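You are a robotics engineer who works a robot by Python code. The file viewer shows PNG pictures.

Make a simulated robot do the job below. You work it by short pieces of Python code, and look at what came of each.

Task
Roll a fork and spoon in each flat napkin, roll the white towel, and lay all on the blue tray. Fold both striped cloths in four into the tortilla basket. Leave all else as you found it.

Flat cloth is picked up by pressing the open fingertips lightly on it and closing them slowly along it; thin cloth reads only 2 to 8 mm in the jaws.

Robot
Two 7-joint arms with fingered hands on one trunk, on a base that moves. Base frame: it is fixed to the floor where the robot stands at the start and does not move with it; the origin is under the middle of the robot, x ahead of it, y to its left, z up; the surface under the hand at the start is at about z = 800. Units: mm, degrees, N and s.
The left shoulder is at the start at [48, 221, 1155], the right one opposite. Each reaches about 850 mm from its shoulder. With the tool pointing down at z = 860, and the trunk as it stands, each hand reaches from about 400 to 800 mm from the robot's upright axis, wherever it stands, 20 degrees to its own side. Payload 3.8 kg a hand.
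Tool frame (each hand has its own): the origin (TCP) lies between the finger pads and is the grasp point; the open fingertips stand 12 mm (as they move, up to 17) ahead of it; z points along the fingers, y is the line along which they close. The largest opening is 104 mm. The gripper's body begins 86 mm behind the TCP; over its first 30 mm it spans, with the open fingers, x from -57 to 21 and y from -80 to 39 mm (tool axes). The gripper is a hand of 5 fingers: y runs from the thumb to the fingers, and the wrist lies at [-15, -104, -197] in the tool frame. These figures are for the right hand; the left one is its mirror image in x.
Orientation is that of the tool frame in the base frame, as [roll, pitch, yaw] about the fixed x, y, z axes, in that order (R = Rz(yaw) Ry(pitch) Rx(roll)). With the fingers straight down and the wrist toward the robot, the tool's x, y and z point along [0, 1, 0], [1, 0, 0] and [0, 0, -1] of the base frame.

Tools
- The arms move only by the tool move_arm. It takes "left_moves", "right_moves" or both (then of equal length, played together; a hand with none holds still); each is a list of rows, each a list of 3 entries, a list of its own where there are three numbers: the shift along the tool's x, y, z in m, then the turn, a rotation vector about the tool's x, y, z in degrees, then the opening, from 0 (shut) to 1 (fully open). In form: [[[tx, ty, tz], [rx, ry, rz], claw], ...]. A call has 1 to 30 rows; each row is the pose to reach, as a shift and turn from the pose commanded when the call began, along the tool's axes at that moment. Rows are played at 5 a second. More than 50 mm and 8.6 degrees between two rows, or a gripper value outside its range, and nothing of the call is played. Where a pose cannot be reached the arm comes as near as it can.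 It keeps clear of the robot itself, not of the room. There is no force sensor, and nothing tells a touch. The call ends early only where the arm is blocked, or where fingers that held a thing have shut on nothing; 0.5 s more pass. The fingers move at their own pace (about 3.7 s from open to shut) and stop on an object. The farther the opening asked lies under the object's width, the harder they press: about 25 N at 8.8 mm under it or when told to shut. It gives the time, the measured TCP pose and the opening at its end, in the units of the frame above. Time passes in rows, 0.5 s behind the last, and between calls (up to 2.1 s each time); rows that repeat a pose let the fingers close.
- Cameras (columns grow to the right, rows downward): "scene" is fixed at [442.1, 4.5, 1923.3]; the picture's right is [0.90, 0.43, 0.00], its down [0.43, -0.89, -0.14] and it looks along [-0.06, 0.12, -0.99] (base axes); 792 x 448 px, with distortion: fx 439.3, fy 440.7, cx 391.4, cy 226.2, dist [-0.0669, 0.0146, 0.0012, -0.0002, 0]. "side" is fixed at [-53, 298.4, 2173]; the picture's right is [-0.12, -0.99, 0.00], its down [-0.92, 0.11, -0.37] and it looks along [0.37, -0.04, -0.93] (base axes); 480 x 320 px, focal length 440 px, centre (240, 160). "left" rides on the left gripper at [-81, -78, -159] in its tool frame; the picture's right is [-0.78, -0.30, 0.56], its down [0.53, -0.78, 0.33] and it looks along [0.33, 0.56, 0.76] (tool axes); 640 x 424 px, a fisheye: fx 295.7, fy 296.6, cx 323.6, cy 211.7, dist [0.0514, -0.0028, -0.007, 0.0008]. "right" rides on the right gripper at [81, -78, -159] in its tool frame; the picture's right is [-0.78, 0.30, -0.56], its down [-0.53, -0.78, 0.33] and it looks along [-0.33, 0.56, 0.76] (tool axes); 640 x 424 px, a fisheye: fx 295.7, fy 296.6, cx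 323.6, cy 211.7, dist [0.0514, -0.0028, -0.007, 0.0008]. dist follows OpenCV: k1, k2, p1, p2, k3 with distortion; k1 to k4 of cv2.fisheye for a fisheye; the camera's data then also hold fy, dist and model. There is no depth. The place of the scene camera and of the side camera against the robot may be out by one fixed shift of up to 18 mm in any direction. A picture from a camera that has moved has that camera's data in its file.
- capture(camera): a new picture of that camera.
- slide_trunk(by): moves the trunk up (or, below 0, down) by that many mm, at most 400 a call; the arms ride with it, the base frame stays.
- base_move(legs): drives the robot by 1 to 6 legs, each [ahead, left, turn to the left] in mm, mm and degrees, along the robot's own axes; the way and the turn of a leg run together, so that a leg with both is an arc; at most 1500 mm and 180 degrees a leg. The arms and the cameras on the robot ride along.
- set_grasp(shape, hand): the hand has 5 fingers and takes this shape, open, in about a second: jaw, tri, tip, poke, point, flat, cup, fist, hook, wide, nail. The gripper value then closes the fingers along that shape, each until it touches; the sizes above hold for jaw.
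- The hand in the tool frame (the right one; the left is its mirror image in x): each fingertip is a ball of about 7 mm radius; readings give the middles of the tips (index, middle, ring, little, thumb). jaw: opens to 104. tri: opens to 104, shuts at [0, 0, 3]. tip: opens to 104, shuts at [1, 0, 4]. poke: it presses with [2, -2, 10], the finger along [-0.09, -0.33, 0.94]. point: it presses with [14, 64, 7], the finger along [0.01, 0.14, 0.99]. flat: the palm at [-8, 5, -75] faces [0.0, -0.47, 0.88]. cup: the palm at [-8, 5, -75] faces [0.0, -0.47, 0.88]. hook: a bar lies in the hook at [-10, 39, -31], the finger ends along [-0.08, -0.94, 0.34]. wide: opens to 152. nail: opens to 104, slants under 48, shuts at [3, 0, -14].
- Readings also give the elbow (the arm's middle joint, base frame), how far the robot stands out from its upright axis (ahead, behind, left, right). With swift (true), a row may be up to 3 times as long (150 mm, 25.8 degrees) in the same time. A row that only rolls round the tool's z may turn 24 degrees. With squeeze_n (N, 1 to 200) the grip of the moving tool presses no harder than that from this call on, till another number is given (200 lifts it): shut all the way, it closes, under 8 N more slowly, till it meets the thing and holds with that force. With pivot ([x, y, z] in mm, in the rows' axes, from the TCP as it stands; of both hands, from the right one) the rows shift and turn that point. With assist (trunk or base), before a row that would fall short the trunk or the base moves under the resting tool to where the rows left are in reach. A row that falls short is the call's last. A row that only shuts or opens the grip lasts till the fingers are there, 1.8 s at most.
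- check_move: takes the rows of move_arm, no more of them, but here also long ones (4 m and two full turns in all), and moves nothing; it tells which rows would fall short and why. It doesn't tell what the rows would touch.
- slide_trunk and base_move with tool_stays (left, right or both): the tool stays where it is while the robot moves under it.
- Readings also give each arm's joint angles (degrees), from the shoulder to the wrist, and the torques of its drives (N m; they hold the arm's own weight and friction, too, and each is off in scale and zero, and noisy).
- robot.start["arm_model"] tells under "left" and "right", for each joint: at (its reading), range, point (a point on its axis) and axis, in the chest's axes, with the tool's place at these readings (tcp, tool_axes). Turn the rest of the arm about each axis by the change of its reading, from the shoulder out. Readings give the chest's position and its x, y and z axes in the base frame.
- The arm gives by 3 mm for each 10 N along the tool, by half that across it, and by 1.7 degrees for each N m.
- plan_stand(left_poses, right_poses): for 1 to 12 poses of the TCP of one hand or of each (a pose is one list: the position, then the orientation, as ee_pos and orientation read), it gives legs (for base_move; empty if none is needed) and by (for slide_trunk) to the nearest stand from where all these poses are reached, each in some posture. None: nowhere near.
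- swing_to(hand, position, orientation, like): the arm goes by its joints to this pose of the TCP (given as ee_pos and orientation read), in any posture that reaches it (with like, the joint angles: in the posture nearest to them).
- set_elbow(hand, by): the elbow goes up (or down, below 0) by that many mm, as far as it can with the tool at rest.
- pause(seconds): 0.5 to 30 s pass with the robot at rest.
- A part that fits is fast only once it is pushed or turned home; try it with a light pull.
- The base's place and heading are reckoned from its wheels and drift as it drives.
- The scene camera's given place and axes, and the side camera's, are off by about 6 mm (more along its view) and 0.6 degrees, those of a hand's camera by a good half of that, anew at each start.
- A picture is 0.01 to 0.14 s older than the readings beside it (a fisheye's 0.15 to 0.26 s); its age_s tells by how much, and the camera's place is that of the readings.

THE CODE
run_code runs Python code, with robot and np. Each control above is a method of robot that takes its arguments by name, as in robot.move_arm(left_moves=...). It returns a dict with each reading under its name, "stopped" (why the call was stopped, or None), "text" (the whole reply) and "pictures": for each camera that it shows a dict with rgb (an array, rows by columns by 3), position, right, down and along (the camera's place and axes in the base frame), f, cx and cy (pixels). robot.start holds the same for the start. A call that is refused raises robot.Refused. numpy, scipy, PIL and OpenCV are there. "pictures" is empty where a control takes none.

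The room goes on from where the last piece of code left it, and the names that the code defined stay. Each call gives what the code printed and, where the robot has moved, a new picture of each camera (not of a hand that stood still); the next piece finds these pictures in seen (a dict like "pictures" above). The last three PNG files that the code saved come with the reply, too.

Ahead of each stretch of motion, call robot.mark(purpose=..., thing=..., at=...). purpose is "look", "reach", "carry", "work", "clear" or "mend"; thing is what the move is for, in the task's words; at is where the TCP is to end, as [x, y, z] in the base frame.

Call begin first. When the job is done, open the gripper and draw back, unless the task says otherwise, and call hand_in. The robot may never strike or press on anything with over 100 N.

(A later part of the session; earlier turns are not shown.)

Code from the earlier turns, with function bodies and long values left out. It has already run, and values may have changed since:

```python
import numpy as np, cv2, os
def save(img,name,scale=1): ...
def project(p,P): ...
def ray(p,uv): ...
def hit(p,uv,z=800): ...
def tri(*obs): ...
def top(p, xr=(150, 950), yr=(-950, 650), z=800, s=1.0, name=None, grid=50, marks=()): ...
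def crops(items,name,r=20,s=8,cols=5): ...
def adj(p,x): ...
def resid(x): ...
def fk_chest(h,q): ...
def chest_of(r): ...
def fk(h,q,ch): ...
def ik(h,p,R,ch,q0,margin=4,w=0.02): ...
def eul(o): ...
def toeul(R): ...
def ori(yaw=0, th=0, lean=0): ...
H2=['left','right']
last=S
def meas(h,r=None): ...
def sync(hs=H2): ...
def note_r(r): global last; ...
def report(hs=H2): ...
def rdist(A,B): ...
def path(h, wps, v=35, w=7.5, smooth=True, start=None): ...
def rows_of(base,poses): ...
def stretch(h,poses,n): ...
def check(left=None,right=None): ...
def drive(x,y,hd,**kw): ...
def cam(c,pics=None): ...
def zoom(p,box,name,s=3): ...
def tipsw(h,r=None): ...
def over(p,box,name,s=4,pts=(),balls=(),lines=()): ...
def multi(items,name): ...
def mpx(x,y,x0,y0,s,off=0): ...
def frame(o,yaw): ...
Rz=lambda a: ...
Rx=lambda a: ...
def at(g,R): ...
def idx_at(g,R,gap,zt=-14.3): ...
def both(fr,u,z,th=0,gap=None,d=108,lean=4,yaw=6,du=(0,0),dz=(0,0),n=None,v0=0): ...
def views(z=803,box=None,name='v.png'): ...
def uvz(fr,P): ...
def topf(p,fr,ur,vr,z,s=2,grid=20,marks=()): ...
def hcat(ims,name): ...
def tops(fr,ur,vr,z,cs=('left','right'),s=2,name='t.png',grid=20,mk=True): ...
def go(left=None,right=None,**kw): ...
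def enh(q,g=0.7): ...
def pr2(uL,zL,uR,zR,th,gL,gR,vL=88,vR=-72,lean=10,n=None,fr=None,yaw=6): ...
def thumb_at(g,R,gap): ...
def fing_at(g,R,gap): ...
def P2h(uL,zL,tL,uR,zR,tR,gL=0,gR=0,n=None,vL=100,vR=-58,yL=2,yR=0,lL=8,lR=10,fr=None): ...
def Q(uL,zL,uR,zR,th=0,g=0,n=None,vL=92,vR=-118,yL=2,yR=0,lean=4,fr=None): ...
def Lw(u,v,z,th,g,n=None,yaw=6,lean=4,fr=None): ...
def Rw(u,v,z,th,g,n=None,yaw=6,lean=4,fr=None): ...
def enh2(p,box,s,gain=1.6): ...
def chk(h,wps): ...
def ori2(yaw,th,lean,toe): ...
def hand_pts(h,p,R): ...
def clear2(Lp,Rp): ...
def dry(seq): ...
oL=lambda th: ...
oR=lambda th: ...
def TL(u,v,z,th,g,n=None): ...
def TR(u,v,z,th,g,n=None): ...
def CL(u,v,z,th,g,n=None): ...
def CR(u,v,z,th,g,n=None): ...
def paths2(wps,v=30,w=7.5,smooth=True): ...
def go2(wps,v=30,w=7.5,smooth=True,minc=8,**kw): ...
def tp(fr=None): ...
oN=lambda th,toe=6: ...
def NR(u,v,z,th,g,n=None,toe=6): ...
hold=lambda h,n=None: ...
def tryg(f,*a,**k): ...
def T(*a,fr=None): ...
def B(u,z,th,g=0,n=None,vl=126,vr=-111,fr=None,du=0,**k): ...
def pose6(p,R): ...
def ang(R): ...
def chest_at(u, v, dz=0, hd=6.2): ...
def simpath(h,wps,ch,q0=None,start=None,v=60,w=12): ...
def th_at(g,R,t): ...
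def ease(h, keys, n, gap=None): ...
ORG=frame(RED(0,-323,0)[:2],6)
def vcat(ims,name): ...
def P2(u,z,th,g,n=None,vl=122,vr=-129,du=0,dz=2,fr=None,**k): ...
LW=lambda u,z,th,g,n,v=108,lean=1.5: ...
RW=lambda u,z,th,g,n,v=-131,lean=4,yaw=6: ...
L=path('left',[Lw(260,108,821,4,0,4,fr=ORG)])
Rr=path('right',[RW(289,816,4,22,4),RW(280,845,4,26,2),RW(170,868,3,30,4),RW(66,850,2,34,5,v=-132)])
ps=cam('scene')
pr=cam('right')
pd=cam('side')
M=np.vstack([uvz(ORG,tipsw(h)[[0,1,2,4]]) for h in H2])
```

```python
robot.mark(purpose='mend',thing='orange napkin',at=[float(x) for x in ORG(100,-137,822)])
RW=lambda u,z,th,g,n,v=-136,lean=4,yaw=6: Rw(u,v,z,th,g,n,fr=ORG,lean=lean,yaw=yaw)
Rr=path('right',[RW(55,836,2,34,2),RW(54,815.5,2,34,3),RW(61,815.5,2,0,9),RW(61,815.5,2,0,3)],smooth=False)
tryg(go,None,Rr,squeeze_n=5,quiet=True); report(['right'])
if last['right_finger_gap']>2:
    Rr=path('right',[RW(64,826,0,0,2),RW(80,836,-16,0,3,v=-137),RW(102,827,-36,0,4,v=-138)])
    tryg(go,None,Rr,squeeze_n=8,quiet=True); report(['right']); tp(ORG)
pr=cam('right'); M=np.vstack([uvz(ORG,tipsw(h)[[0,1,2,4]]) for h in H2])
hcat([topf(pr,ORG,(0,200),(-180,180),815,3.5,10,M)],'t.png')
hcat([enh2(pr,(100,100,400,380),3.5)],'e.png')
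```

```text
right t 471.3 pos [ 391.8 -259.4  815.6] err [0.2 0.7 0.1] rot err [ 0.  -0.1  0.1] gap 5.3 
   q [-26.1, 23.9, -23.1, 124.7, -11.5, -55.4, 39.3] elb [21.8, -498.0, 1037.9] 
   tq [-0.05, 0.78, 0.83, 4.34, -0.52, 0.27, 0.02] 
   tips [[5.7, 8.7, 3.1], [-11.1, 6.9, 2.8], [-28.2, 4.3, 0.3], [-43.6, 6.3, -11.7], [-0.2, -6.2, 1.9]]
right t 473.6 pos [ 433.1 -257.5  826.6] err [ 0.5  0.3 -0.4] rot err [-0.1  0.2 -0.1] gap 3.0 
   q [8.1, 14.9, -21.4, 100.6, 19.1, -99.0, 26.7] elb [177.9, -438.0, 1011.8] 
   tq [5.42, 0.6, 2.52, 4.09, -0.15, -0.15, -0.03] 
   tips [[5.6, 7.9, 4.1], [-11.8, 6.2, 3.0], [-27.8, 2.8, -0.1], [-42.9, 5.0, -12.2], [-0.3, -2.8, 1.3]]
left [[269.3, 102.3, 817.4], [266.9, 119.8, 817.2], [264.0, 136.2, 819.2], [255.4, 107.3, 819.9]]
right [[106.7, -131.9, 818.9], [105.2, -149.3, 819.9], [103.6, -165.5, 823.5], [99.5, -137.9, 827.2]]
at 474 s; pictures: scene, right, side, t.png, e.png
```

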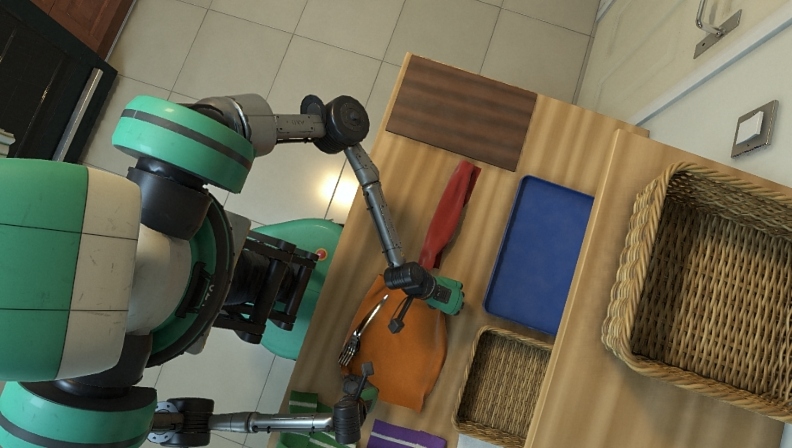

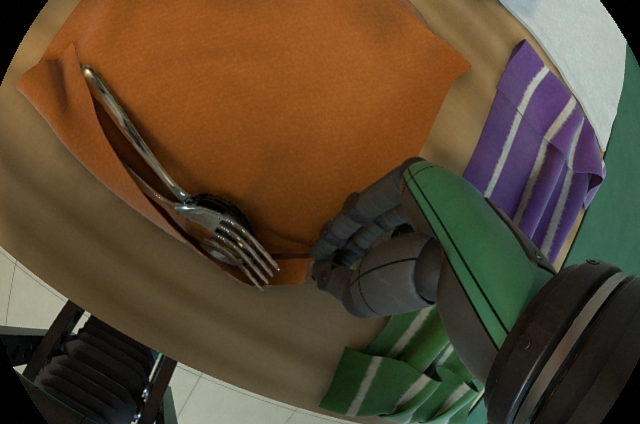

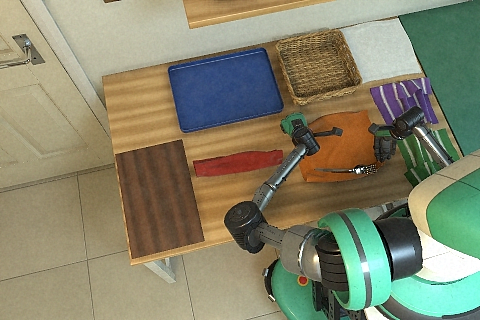

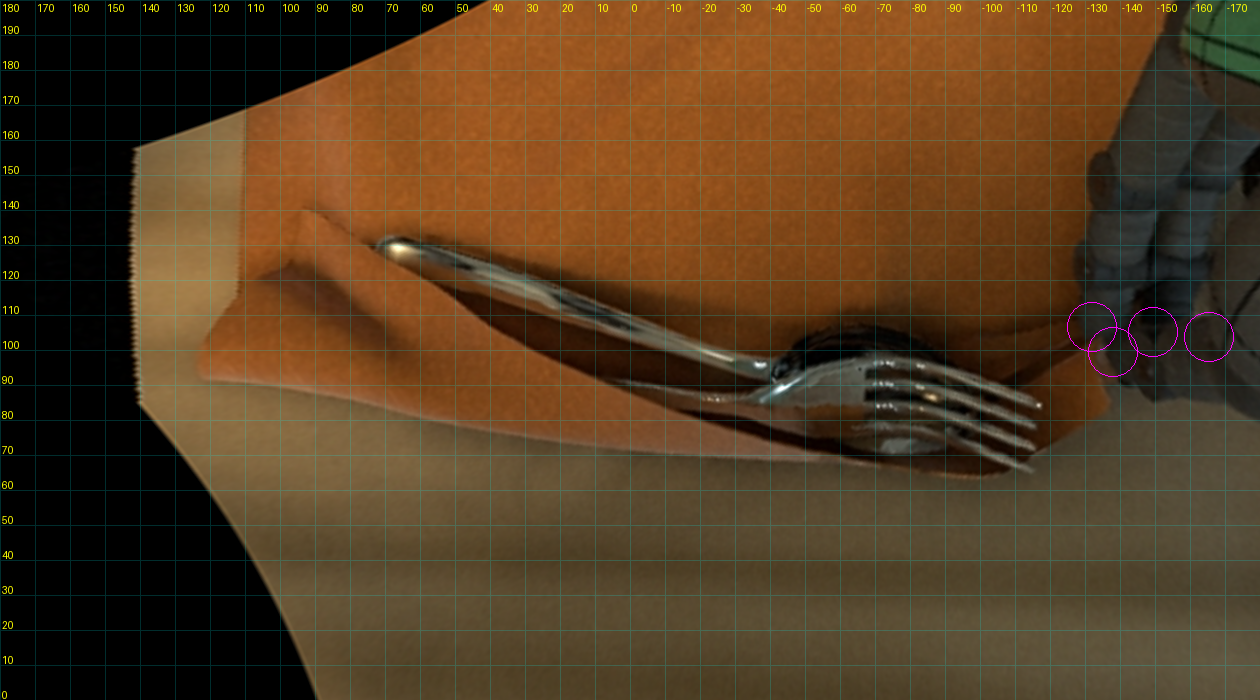

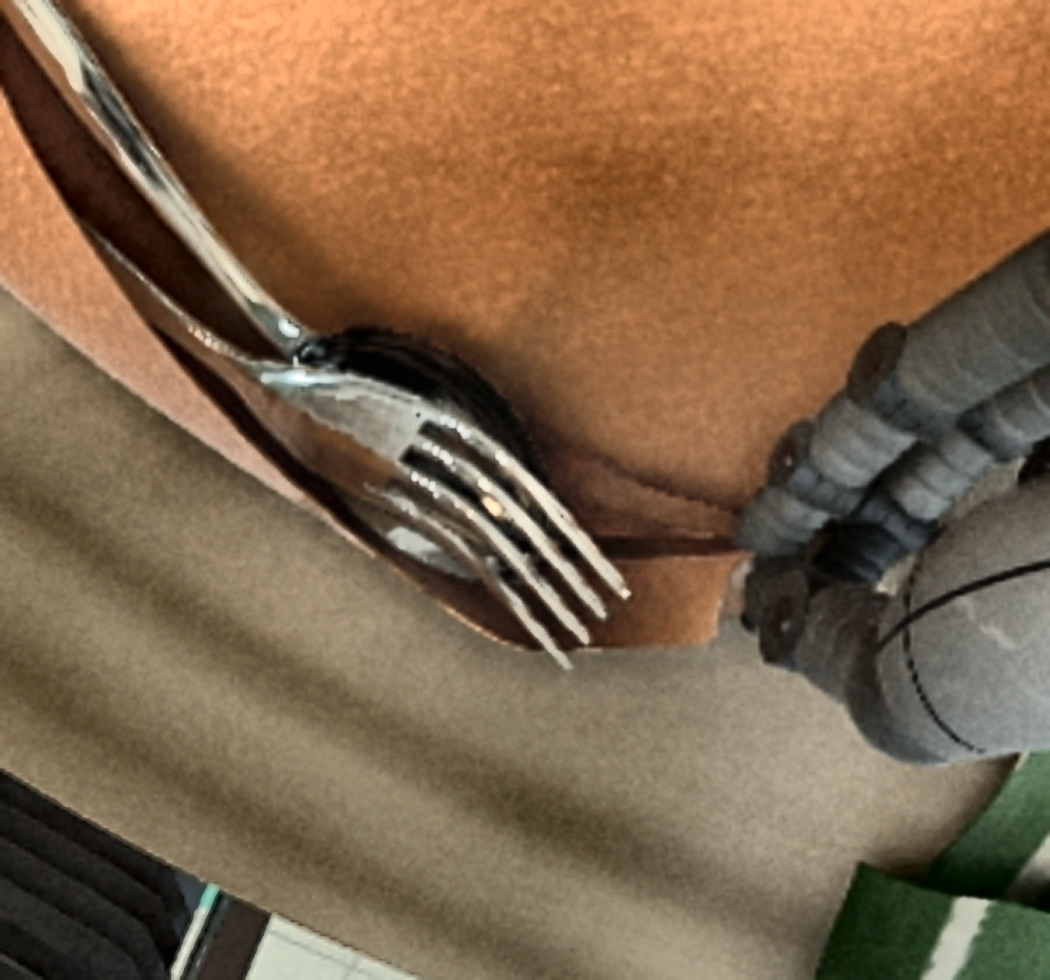

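```python
robot.mark(purpose='mend',thing='orange napkin',at=[float(x) for x in ORG(48,-139,826)])
LW=lambda u,z,th,g,n,v=108,lean=4,yaw=6: Lw(u,v,z,th,g,n,fr=ORG,lean=lean,yaw=yaw)
Rr=path('right',[RW(80,826,-20,0,3,v=-139),RW(58,824,-4,0,3,v=-139),RW(48,824,2,0,2,v=-139)])
L=path('left',[LW(266,816,4,0,3),LW(266,816,4,24,5)])
tryg(go,L,Rr,quiet=True)
L=path('left',[LW(258,845,4,28,2),LW(180,866,3,32,3,v=114),LW(105,852,2,36,4,v=118)])
tryg(go,L,None,quiet=True); report(); tp(ORG)
ps=cam('scene'); pr=cam('right'); pl=cam('left'); pd=cam('side')
M=np.vstack([uvz(ORG,tipsw(h)[[0,1,2,4]]) for h in H2])
vcat([topf(pl,ORG,(10,180),(-180,180),806,3.2,10,M),topf(pr,ORG,(10,180),(-180,180),808,3.2,10,M)],'t.png')
hcat([enh2(pl,(260,60,640,380),2.2),enh2(pr,(0,60,380,380),2.2)],'e.png')
```

```text
left t 478.0 pos [408.2  -3.1 851.9] err [-0.7 -0.2 -0.1] rot err [ 0.2 -0.1  0. ] gap 36.5 
   q [23.9, 53.5, -69.2, 124.6, 1.0, -66.3, 79.6] elb [125.0, 286.1, 1114.9] 
   tq [8.36, 3.58, 5.1, 4.34, -0.64, 0.09, -0.05] 
   tips [[-6.2, 25.1, 4.4], [11.6, 25.1, 4.0], [28.2, 24.7, 0.5], [43.0, 26.5, -11.8], [0.6, -25.0, 3.4]]
right t 478.0 pos [ 379.1 -264.   824. ] err [0.1 0.5 0. ] rot err [-0.1  0.2 -0.1] gap 3.0 
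   q [-28.7, 25.1, -22.6, 127.6, -12.2, -56.1, 40.2] elb [12.1, -503.8, 1046.2] 
   tq [-0.69, 1.63, 0.99, 4.44, -0.51, 0.19, 0.0] 
   tips [[6.4, 8.3, 3.1], [-11.8, 6.2, 3.0], [-27.8, 2.8, -0.1], [-42.9, 5.0, -12.2], [0.3, -4.0, 1.2]]
left [[129.6, 111.4, 848.8], [129.6, 129.2, 848.1], [129.1, 146.0, 850.4], [79.5, 118.2, 847.6]]
right [[56.5, -132.0, 821.6], [54.4, -150.1, 820.4], [50.9, -166.3, 822.3], [44.2, -138.2, 822.7]]
at 478 s; pictures: scene, right, left, side, t.png, e.png
```

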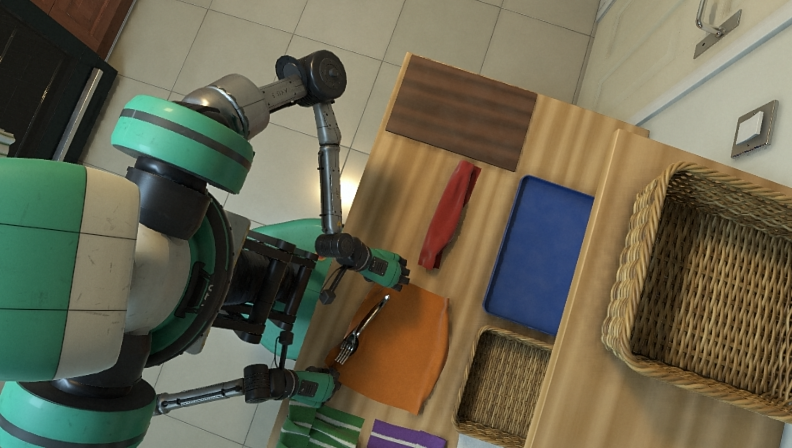

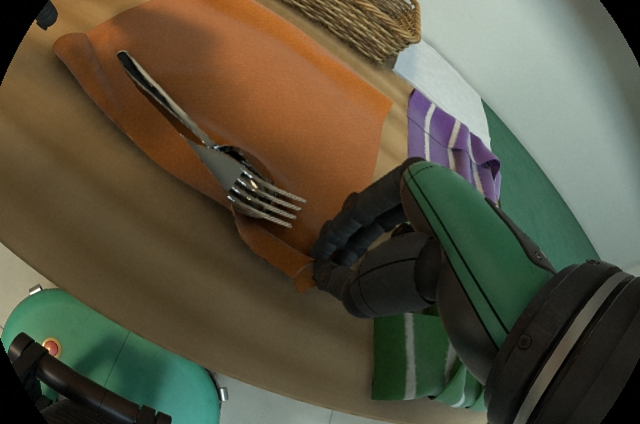

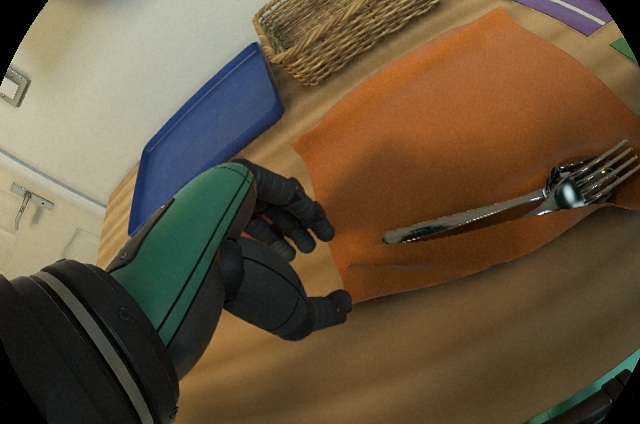

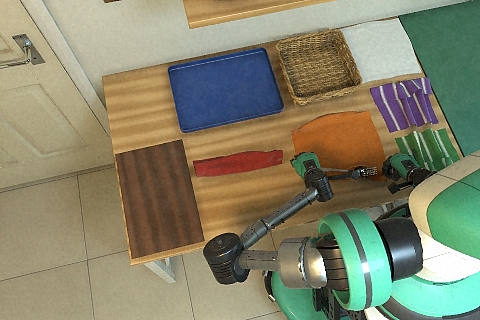

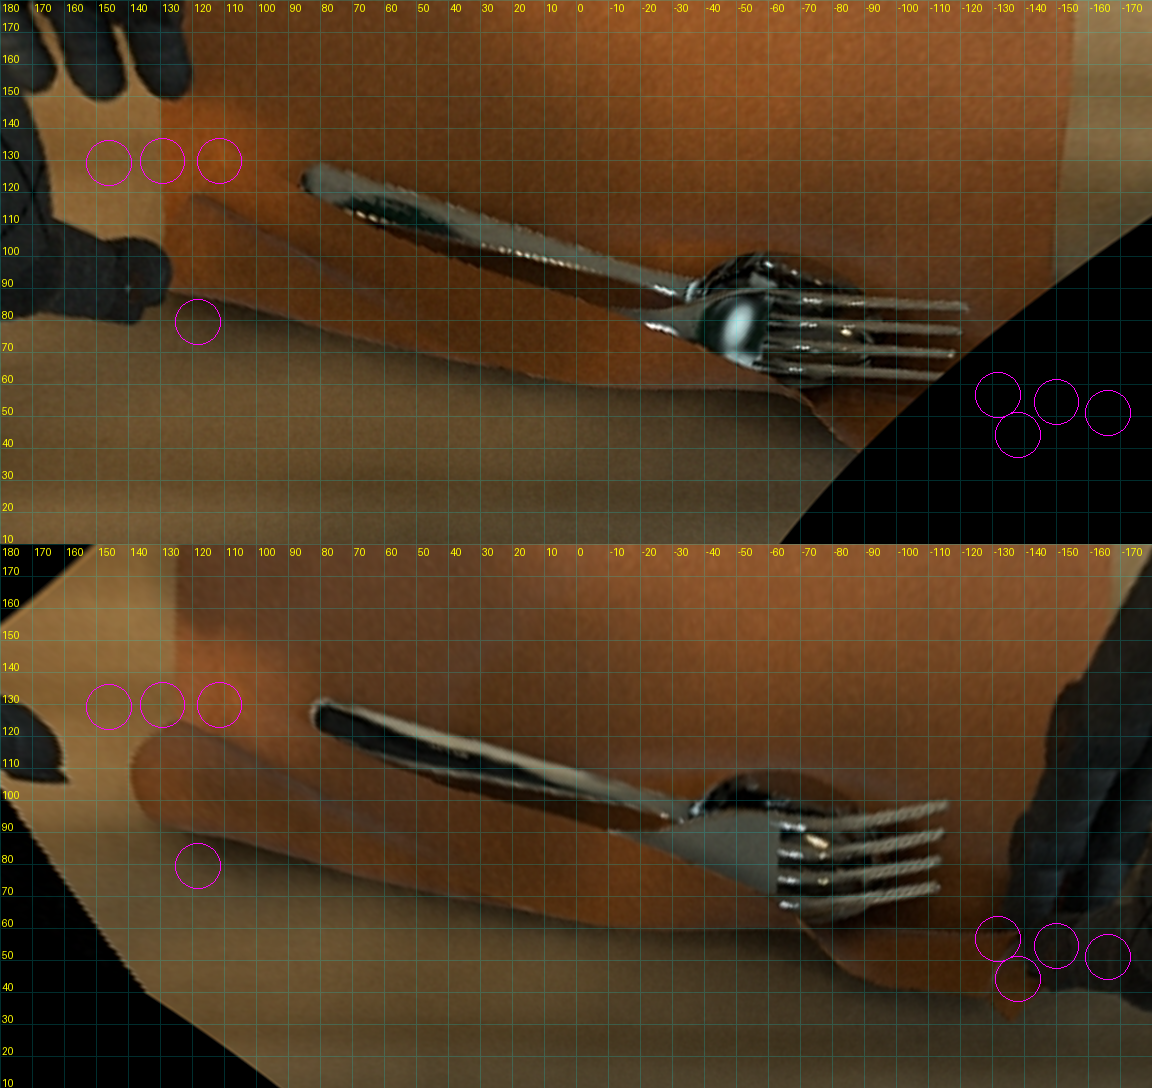

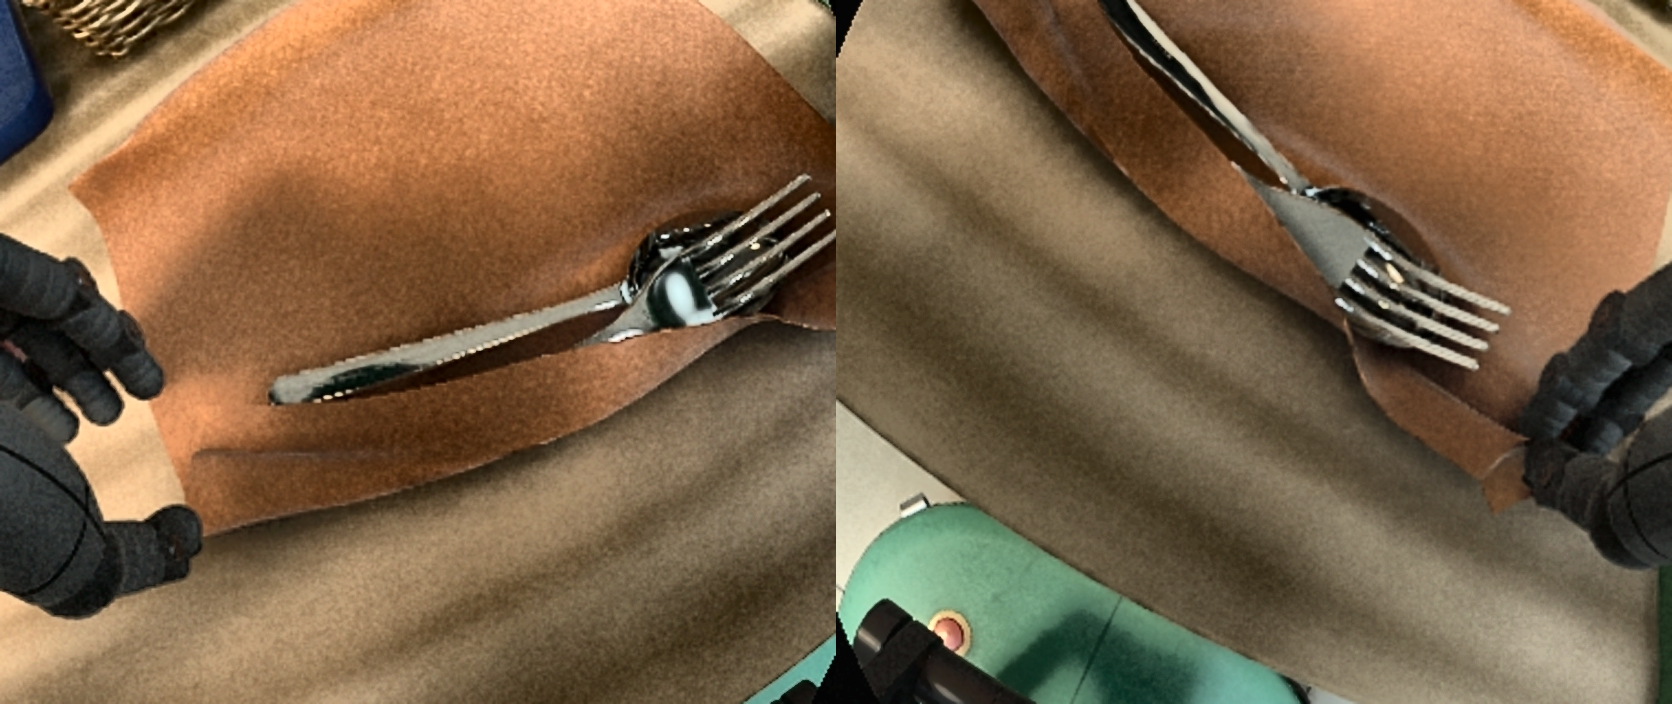

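```python
robot.mark(purpose='mend',thing='orange napkin',at=[float(x) for x in ORG(103,114,815)])
L=path('left',[LW(103,832,2,38,2,v=114),LW(103,815,2,38,3,v=114),LW(101,815,2,0,9,v=114),LW(101,815,2,0,3,v=114)],smooth=False)
tryg(go,L,None,squeeze_n=5,quiet=True); report(['left'])
if last['left_finger_gap']>2:
    tryg(go2,[[LW(98,826,0,0,2,v=115),RW(54,836,0,0,2,v=-138)],[LW(96,836,-8,0,3,v=117),RW(70,851,-12,0,3,v=-137)]],squeeze_n=8,quiet=True); report(); tp(ORG)
pr=cam('right'); pl=cam('left')
M=np.vstack([uvz(ORG,tipsw(h)[[0,1,2,4]]) for h in H2])
hcat([enh2(pl,(260,60,640,380),2.2),enh2(pr,(0,60,380,380),2.2)],'e.png')
```

```text
left t 483.4 pos [405.5  -6.9 815. ] err [0.2 0.4 0. ] rot err [ 0.2 -0.1  0. ] gap 13.7 
   q [21.3, 50.4, -70.5, 118.6, -3.6, -62.7, 81.3] elb [121.0, 275.0, 1101.0] 
   tq [7.71, 3.89, 4.46, 4.83, -0.72, 0.09, 0.0] 
   tips [[-5.7, 12.1, 3.3], [10.7, 14.3, 2.5], [28.2, 11.4, 2.3], [43.0, 12.4, -12.0], [-0.5, -6.8, 1.1]]
left t 484.9 pos [400.3  -4.8 835.9] err [ 0.3  0.  -0.1] rot err [ 0.1 -0.  -0.1] gap 10.3 
   q [27.6, 51.6, -69.1, 120.7, 15.3, -67.9, 74.0] elb [139.7, 281.0, 1114.0] 
   tq [8.73, 3.94, 4.92, 3.98, -0.49, 0.04, -0.05] 
   tips [[-6.1, 9.9, 2.3], [10.8, 10.7, 2.9], [28.2, 7.9, 1.0], [41.6, 10.8, -13.0], [-1.3, -4.3, 0.5]]
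right t 484.9 pos [ 400.5 -259.3  851.5] err [-0.2  0.9  0.5] rot err [-0.   0.2 -0.1] gap 3.0 
   q [-13.6, 22.2, -21.7, 126.2, 4.6, -79.9, 32.4] elb [77.9, -483.9, 1018.8] 
   tq [2.25, 1.33, 1.8, 4.03, -0.38, 0.03, 0.0] 
   tips [[6.4, 8.3, 3.1], [-11.8, 6.2, 3.0], [-27.8, 2.8, -0.1], [-42.9, 5.0, -12.2], [0.3, -4.0, 1.2]]
left [[105.8, 110.8, 832.7], [106.4, 127.6, 830.8], [103.7, 145.1, 831.9], [92.0, 115.7, 836.1]]
right [[77.5, -129.5, 847.2], [75.1, -147.7, 846.5], [72.2, -163.9, 849.1], [65.7, -135.7, 851.2]]
at 485 s; pictures: scene, right, left, side, e.png
```

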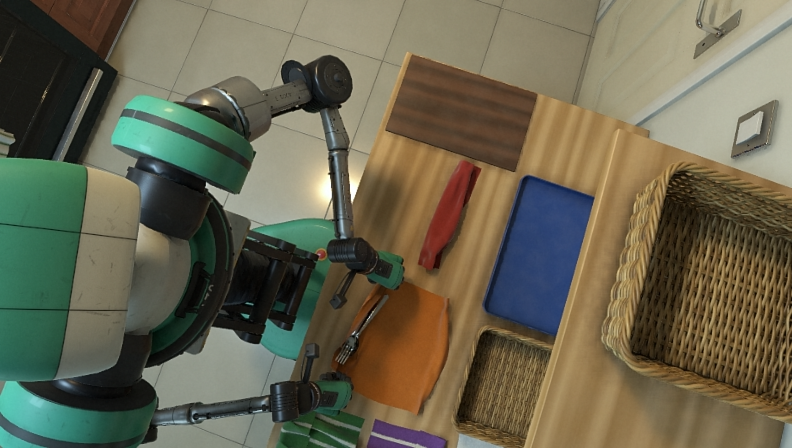

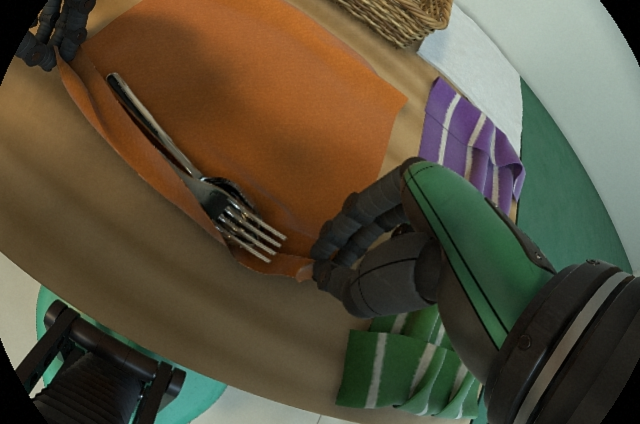

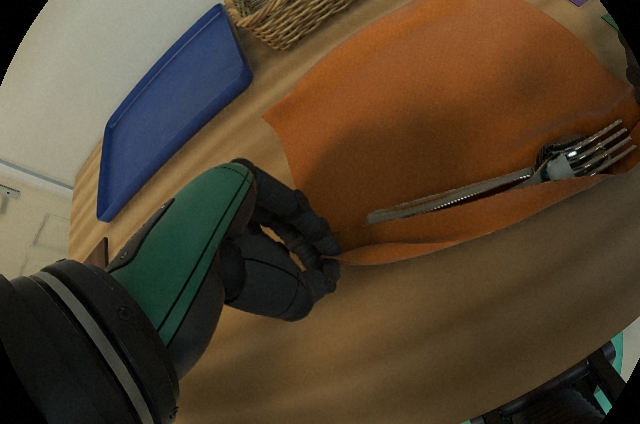

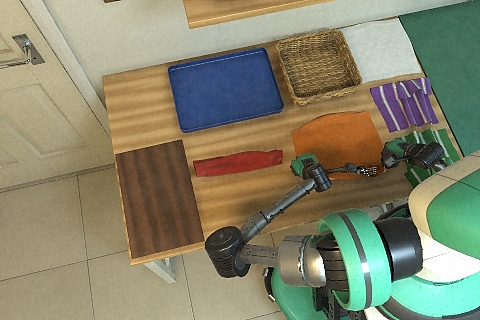

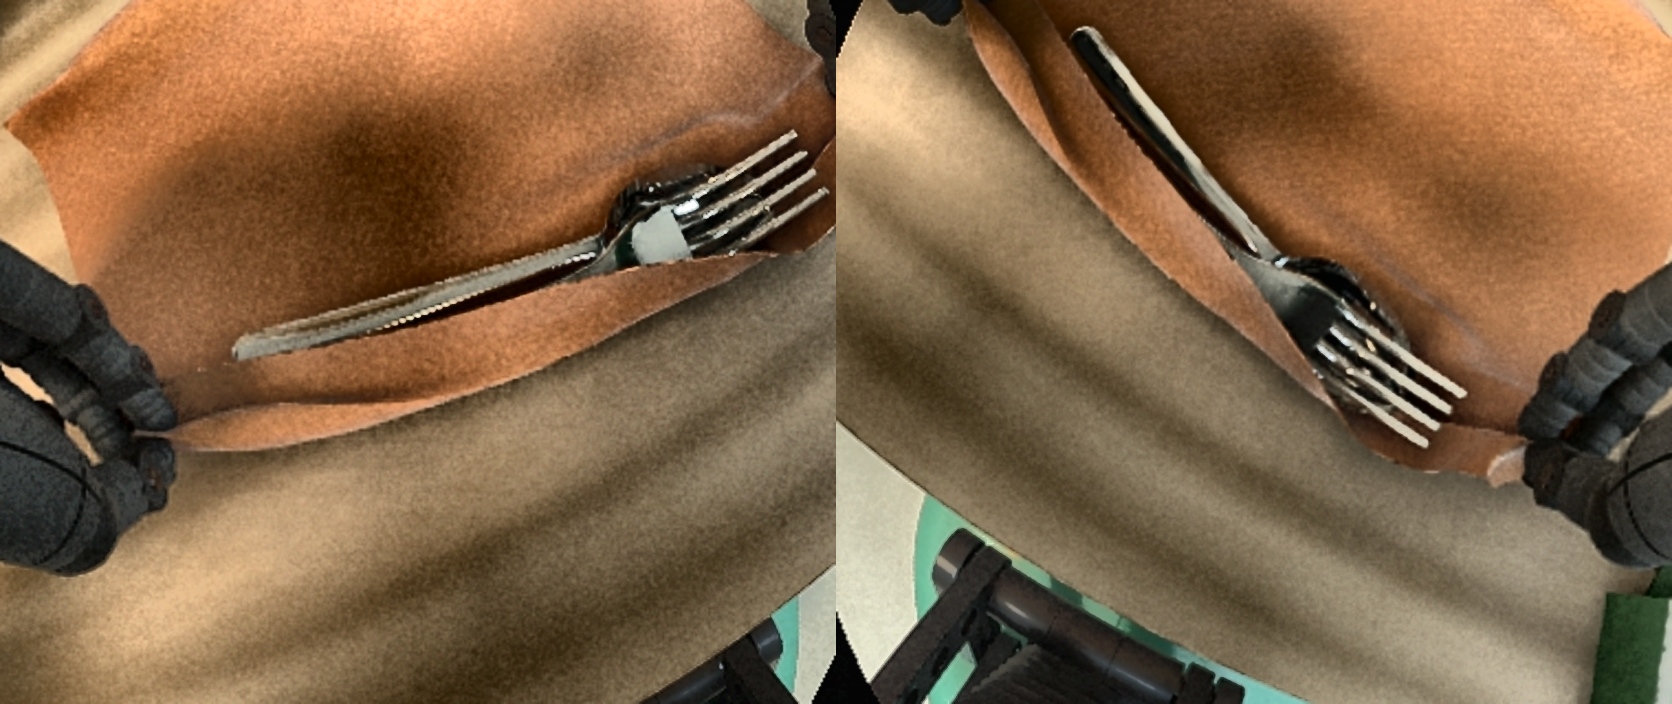

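```python
ps=cam('scene')
print('tine far',T((pl,(621.5,120.5)),(pr,(286,238.5)),fr=ORG),'near',T((pl,(635.5,147)),(pr,(268.5,262)),fr=ORG))
print('junction',T((pl,(531,171)),(pr,(201,179)),fr=ORG))
print('spoon end',T((pl,(367,218)),(pr,(110,74)),fr=ORG))
vcat([topf(pl,ORG,(10,180),(-180,180),822,3.2,10,M),topf(pr,ORG,(10,180),(-180,180),824,3.2,10,M)],'t.png')
hcat([topf(ps,ORG,(-20,330),(-180,180),803,2.2,20)],'t2.png')
```

```text
tine far (array([  80.6, -114.1,  817.3]), array([2.8, 2.8])) near (array([  59.9, -111.1,  813.9]), array([2.2, 2.2]))
junction (array([ 91.7, -36.1, 801.2]), array([2., 2.]))
spoon end (array([125.8,  84.4, 802.3]), array([1.6, 1.6]))
at 485 s; pictures: t.png, t2.png
```

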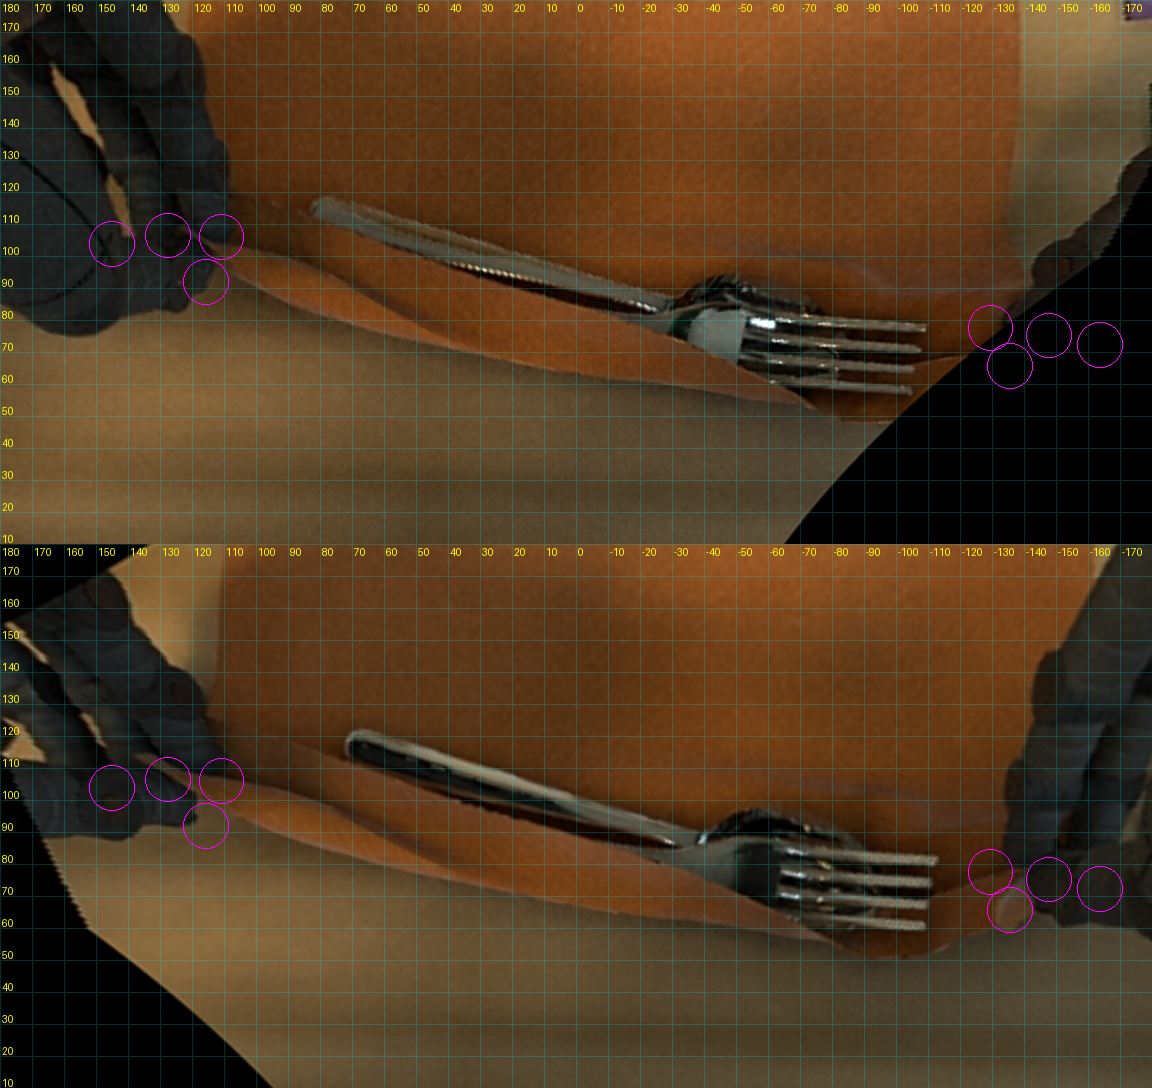

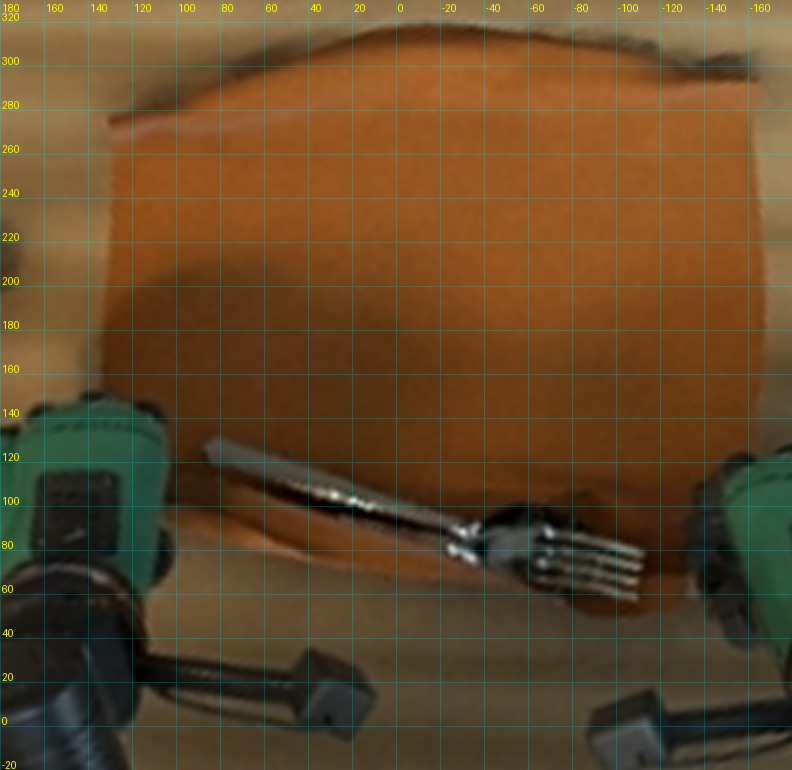

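```python
robot.mark(purpose='work',thing='orange napkin',at=[float(x) for x in ORG(108,-143,836)])
tryg(go2,[[LW(94,842,-8,0,3,v=123),RW(68,854,-10,0,3,v=-142)],[LW(100,840,-18,0,3,v=124),RW(88,853,-20,0,3,v=-143)]],quiet=True); report(); tp(ORG)
pr=cam('right'); pl=cam('left')
M=np.vstack([uvz(ORG,tipsw(h)[[0,1,2,4]]) for h in H2])
hcat([enh2(pl,(260,60,640,380),2.2),enh2(pr,(0,60,380,380),2.2)],'e.png')
```

```text
left t 486.9 pos [403.1   2.4 840.8] err [-0.2 -0.1  0.8] rot err [-0.2 -0.1 -0. ] gap 9.9 
   q [31.9, 50.3, -66.6, 116.3, 31.6, -71.1, 66.1] elb [157.1, 278.0, 1118.9] 
   tq [9.42, 3.73, 5.32, 4.25, -0.5, 0.11, 0.01] 
   tips [[-6.1, 9.9, 2.3], [10.8, 10.7, 2.9], [27.6, 8.3, -0.7], [42.6, 9.7, -12.2], [-1.3, -4.3, 0.5]]
right t 486.9 pos [ 419.1 -263.9  853.1] err [-0.1  0.3  0.1] rot err [ 0.2 -0.   0.3] gap 3.0 
   q [-4.9, 20.1, -20.0, 119.5, 12.3, -88.7, 29.0] elb [118.0, -470.1, 1013.2] 
   tq [3.3, 2.25, 2.16, 4.33, -0.42, 0.06, 0.06] 
   tips [[6.4, 8.3, 3.1], [-11.8, 6.2, 3.0], [-27.8, 2.8, -0.1], [-42.9, 5.0, -12.2], [0.2, -3.1, 1.3]]
left [[108.7, 117.6, 836.0], [108.9, 134.4, 834.0], [107.4, 151.4, 837.0], [95.6, 122.5, 841.7]]
right [[94.8, -136.0, 847.8], [92.5, -154.2, 847.3], [90.0, -170.4, 850.3], [84.6, -142.4, 853.0]]
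at 487 s; pictures: scene, right, left, side, e.png
```

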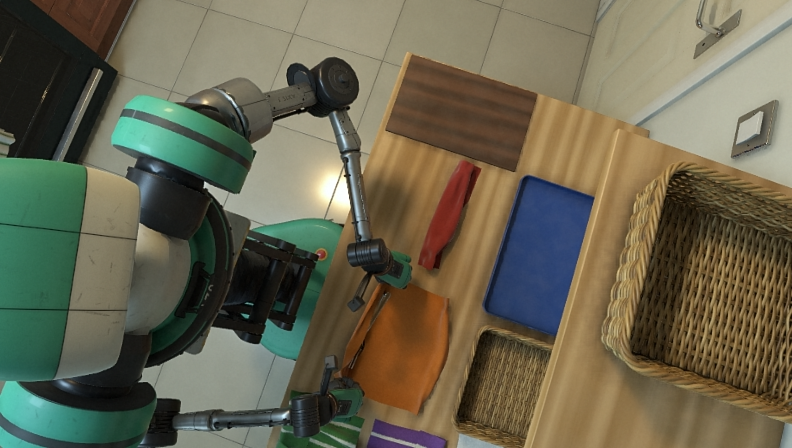

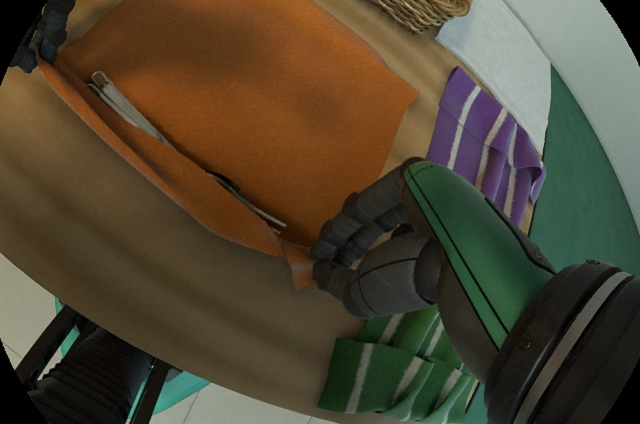

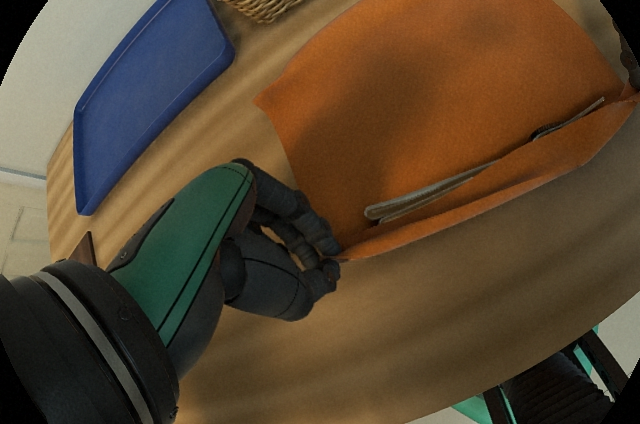

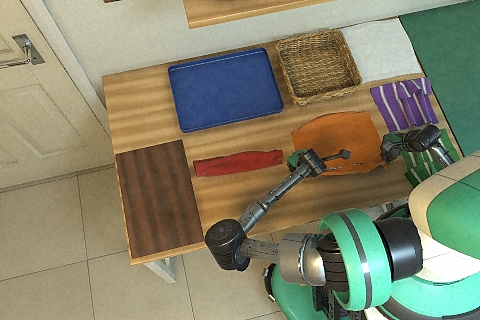

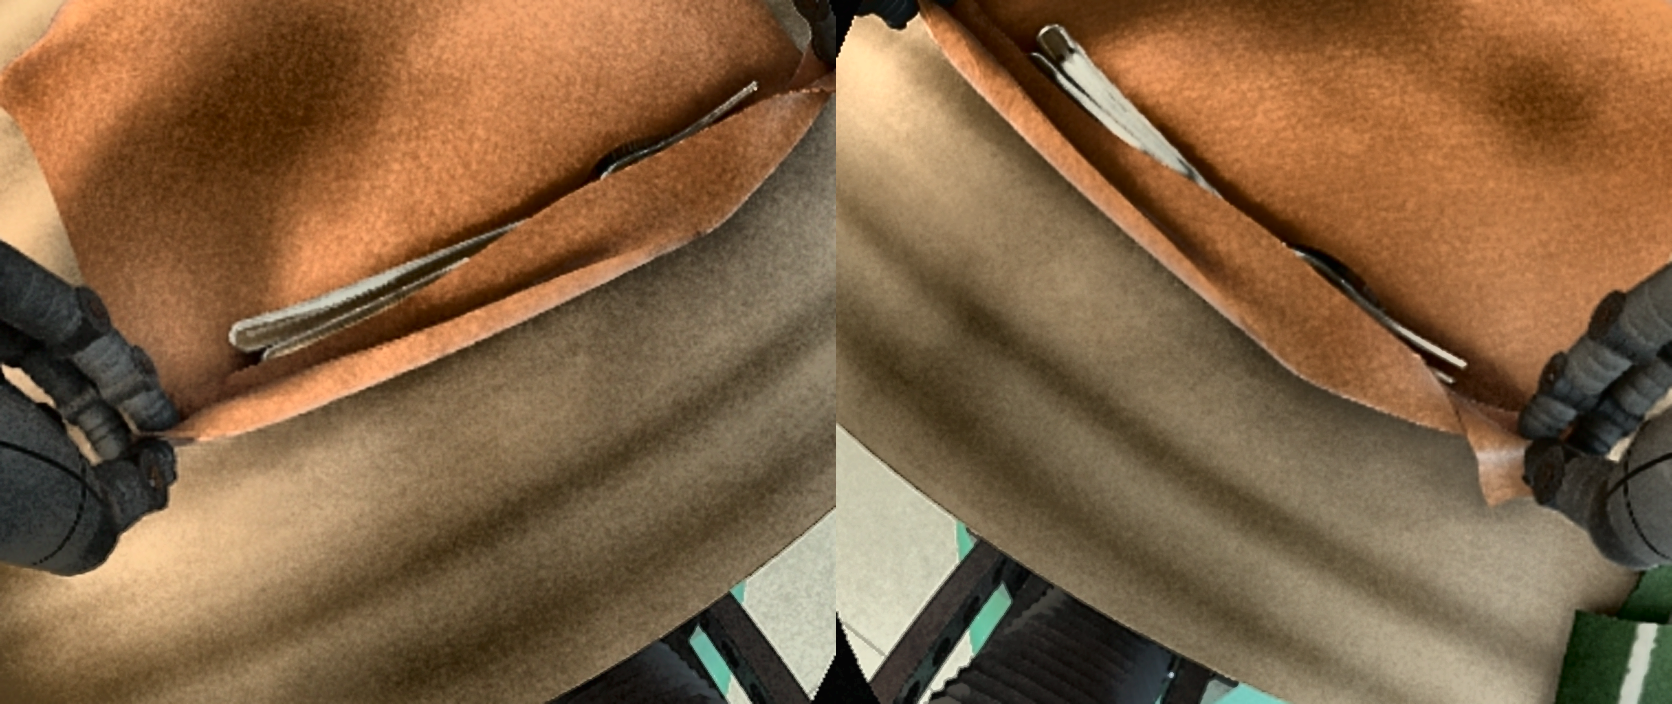

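```python
robot.mark(purpose='work',thing='orange napkin',at=[float(x) for x in ORG(122,-143,824)])
tryg(go2,[[LW(110,834,-26,0,3,v=124),RW(108,843,-30,0,3,v=-143)],[LW(119,821,-32,0,3,v=124),RW(124,825,-38,0,3,v=-143)]],quiet=True); report(); tp(ORG)
pr=cam('right'); pl=cam('left')
M=np.vstack([uvz(ORG,tipsw(h)[[0,1,2,4]]) for h in H2])
vcat([topf(pl,ORG,(30,190),(-180,180),812,3.2,10,M),topf(pr,ORG,(30,190),(-180,180),814,3.2,10,M)],'t.png')
hcat([enh2(pl,(260,60,640,380),2.2),enh2(pr,(0,60,380,380),2.2)],'e.png')
```

```text
left t 488.5 pos [422.8   4.7 821.7] err [0.7 0.2 0.7] rot err [-0.   0.2 -0. ] gap 9.9 
   q [37.3, 41.7, -65.1, 99.4, 48.1, -76.4, 54.2] elb [193.0, 249.1, 1107.9] 
   tq [11.6, 3.23, 5.9, 4.02, -0.24, -0.05, -0.02] 
   tips [[-6.1, 9.9, 2.3], [10.8, 10.7, 2.9], [27.6, 8.3, -0.7], [42.6, 9.7, -12.2], [-1.3, -4.3, 0.5]]
right t 488.5 pos [ 455.6 -259.6  825.1] err [0.6 0.9 0.1] rot err [0.  0.  0.2] gap 3.0 
   q [12.8, 13.3, -20.5, 93.9, 20.0, -99.4, 24.2] elb [201.0, -428.2, 1016.1] 
   tq [6.53, 0.76, 1.95, 3.9, -0.31, -0.16, 0.06] 
   tips [[6.4, 8.3, 3.1], [-11.8, 6.2, 3.0], [-27.8, 2.8, -0.1], [-42.9, 5.0, -12.2], [0.2, -3.1, 1.3]]
left [[127.0, 117.8, 814.8], [126.8, 134.7, 812.9], [126.0, 151.7, 816.2], [115.8, 122.8, 823.6]]
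right [[129.5, -135.6, 817.9], [127.2, -153.7, 818.3], [125.8, -169.9, 821.9], [121.4, -141.9, 826.0]]
at 489 s; pictures: scene, right, left, side, t.png, e.png
```

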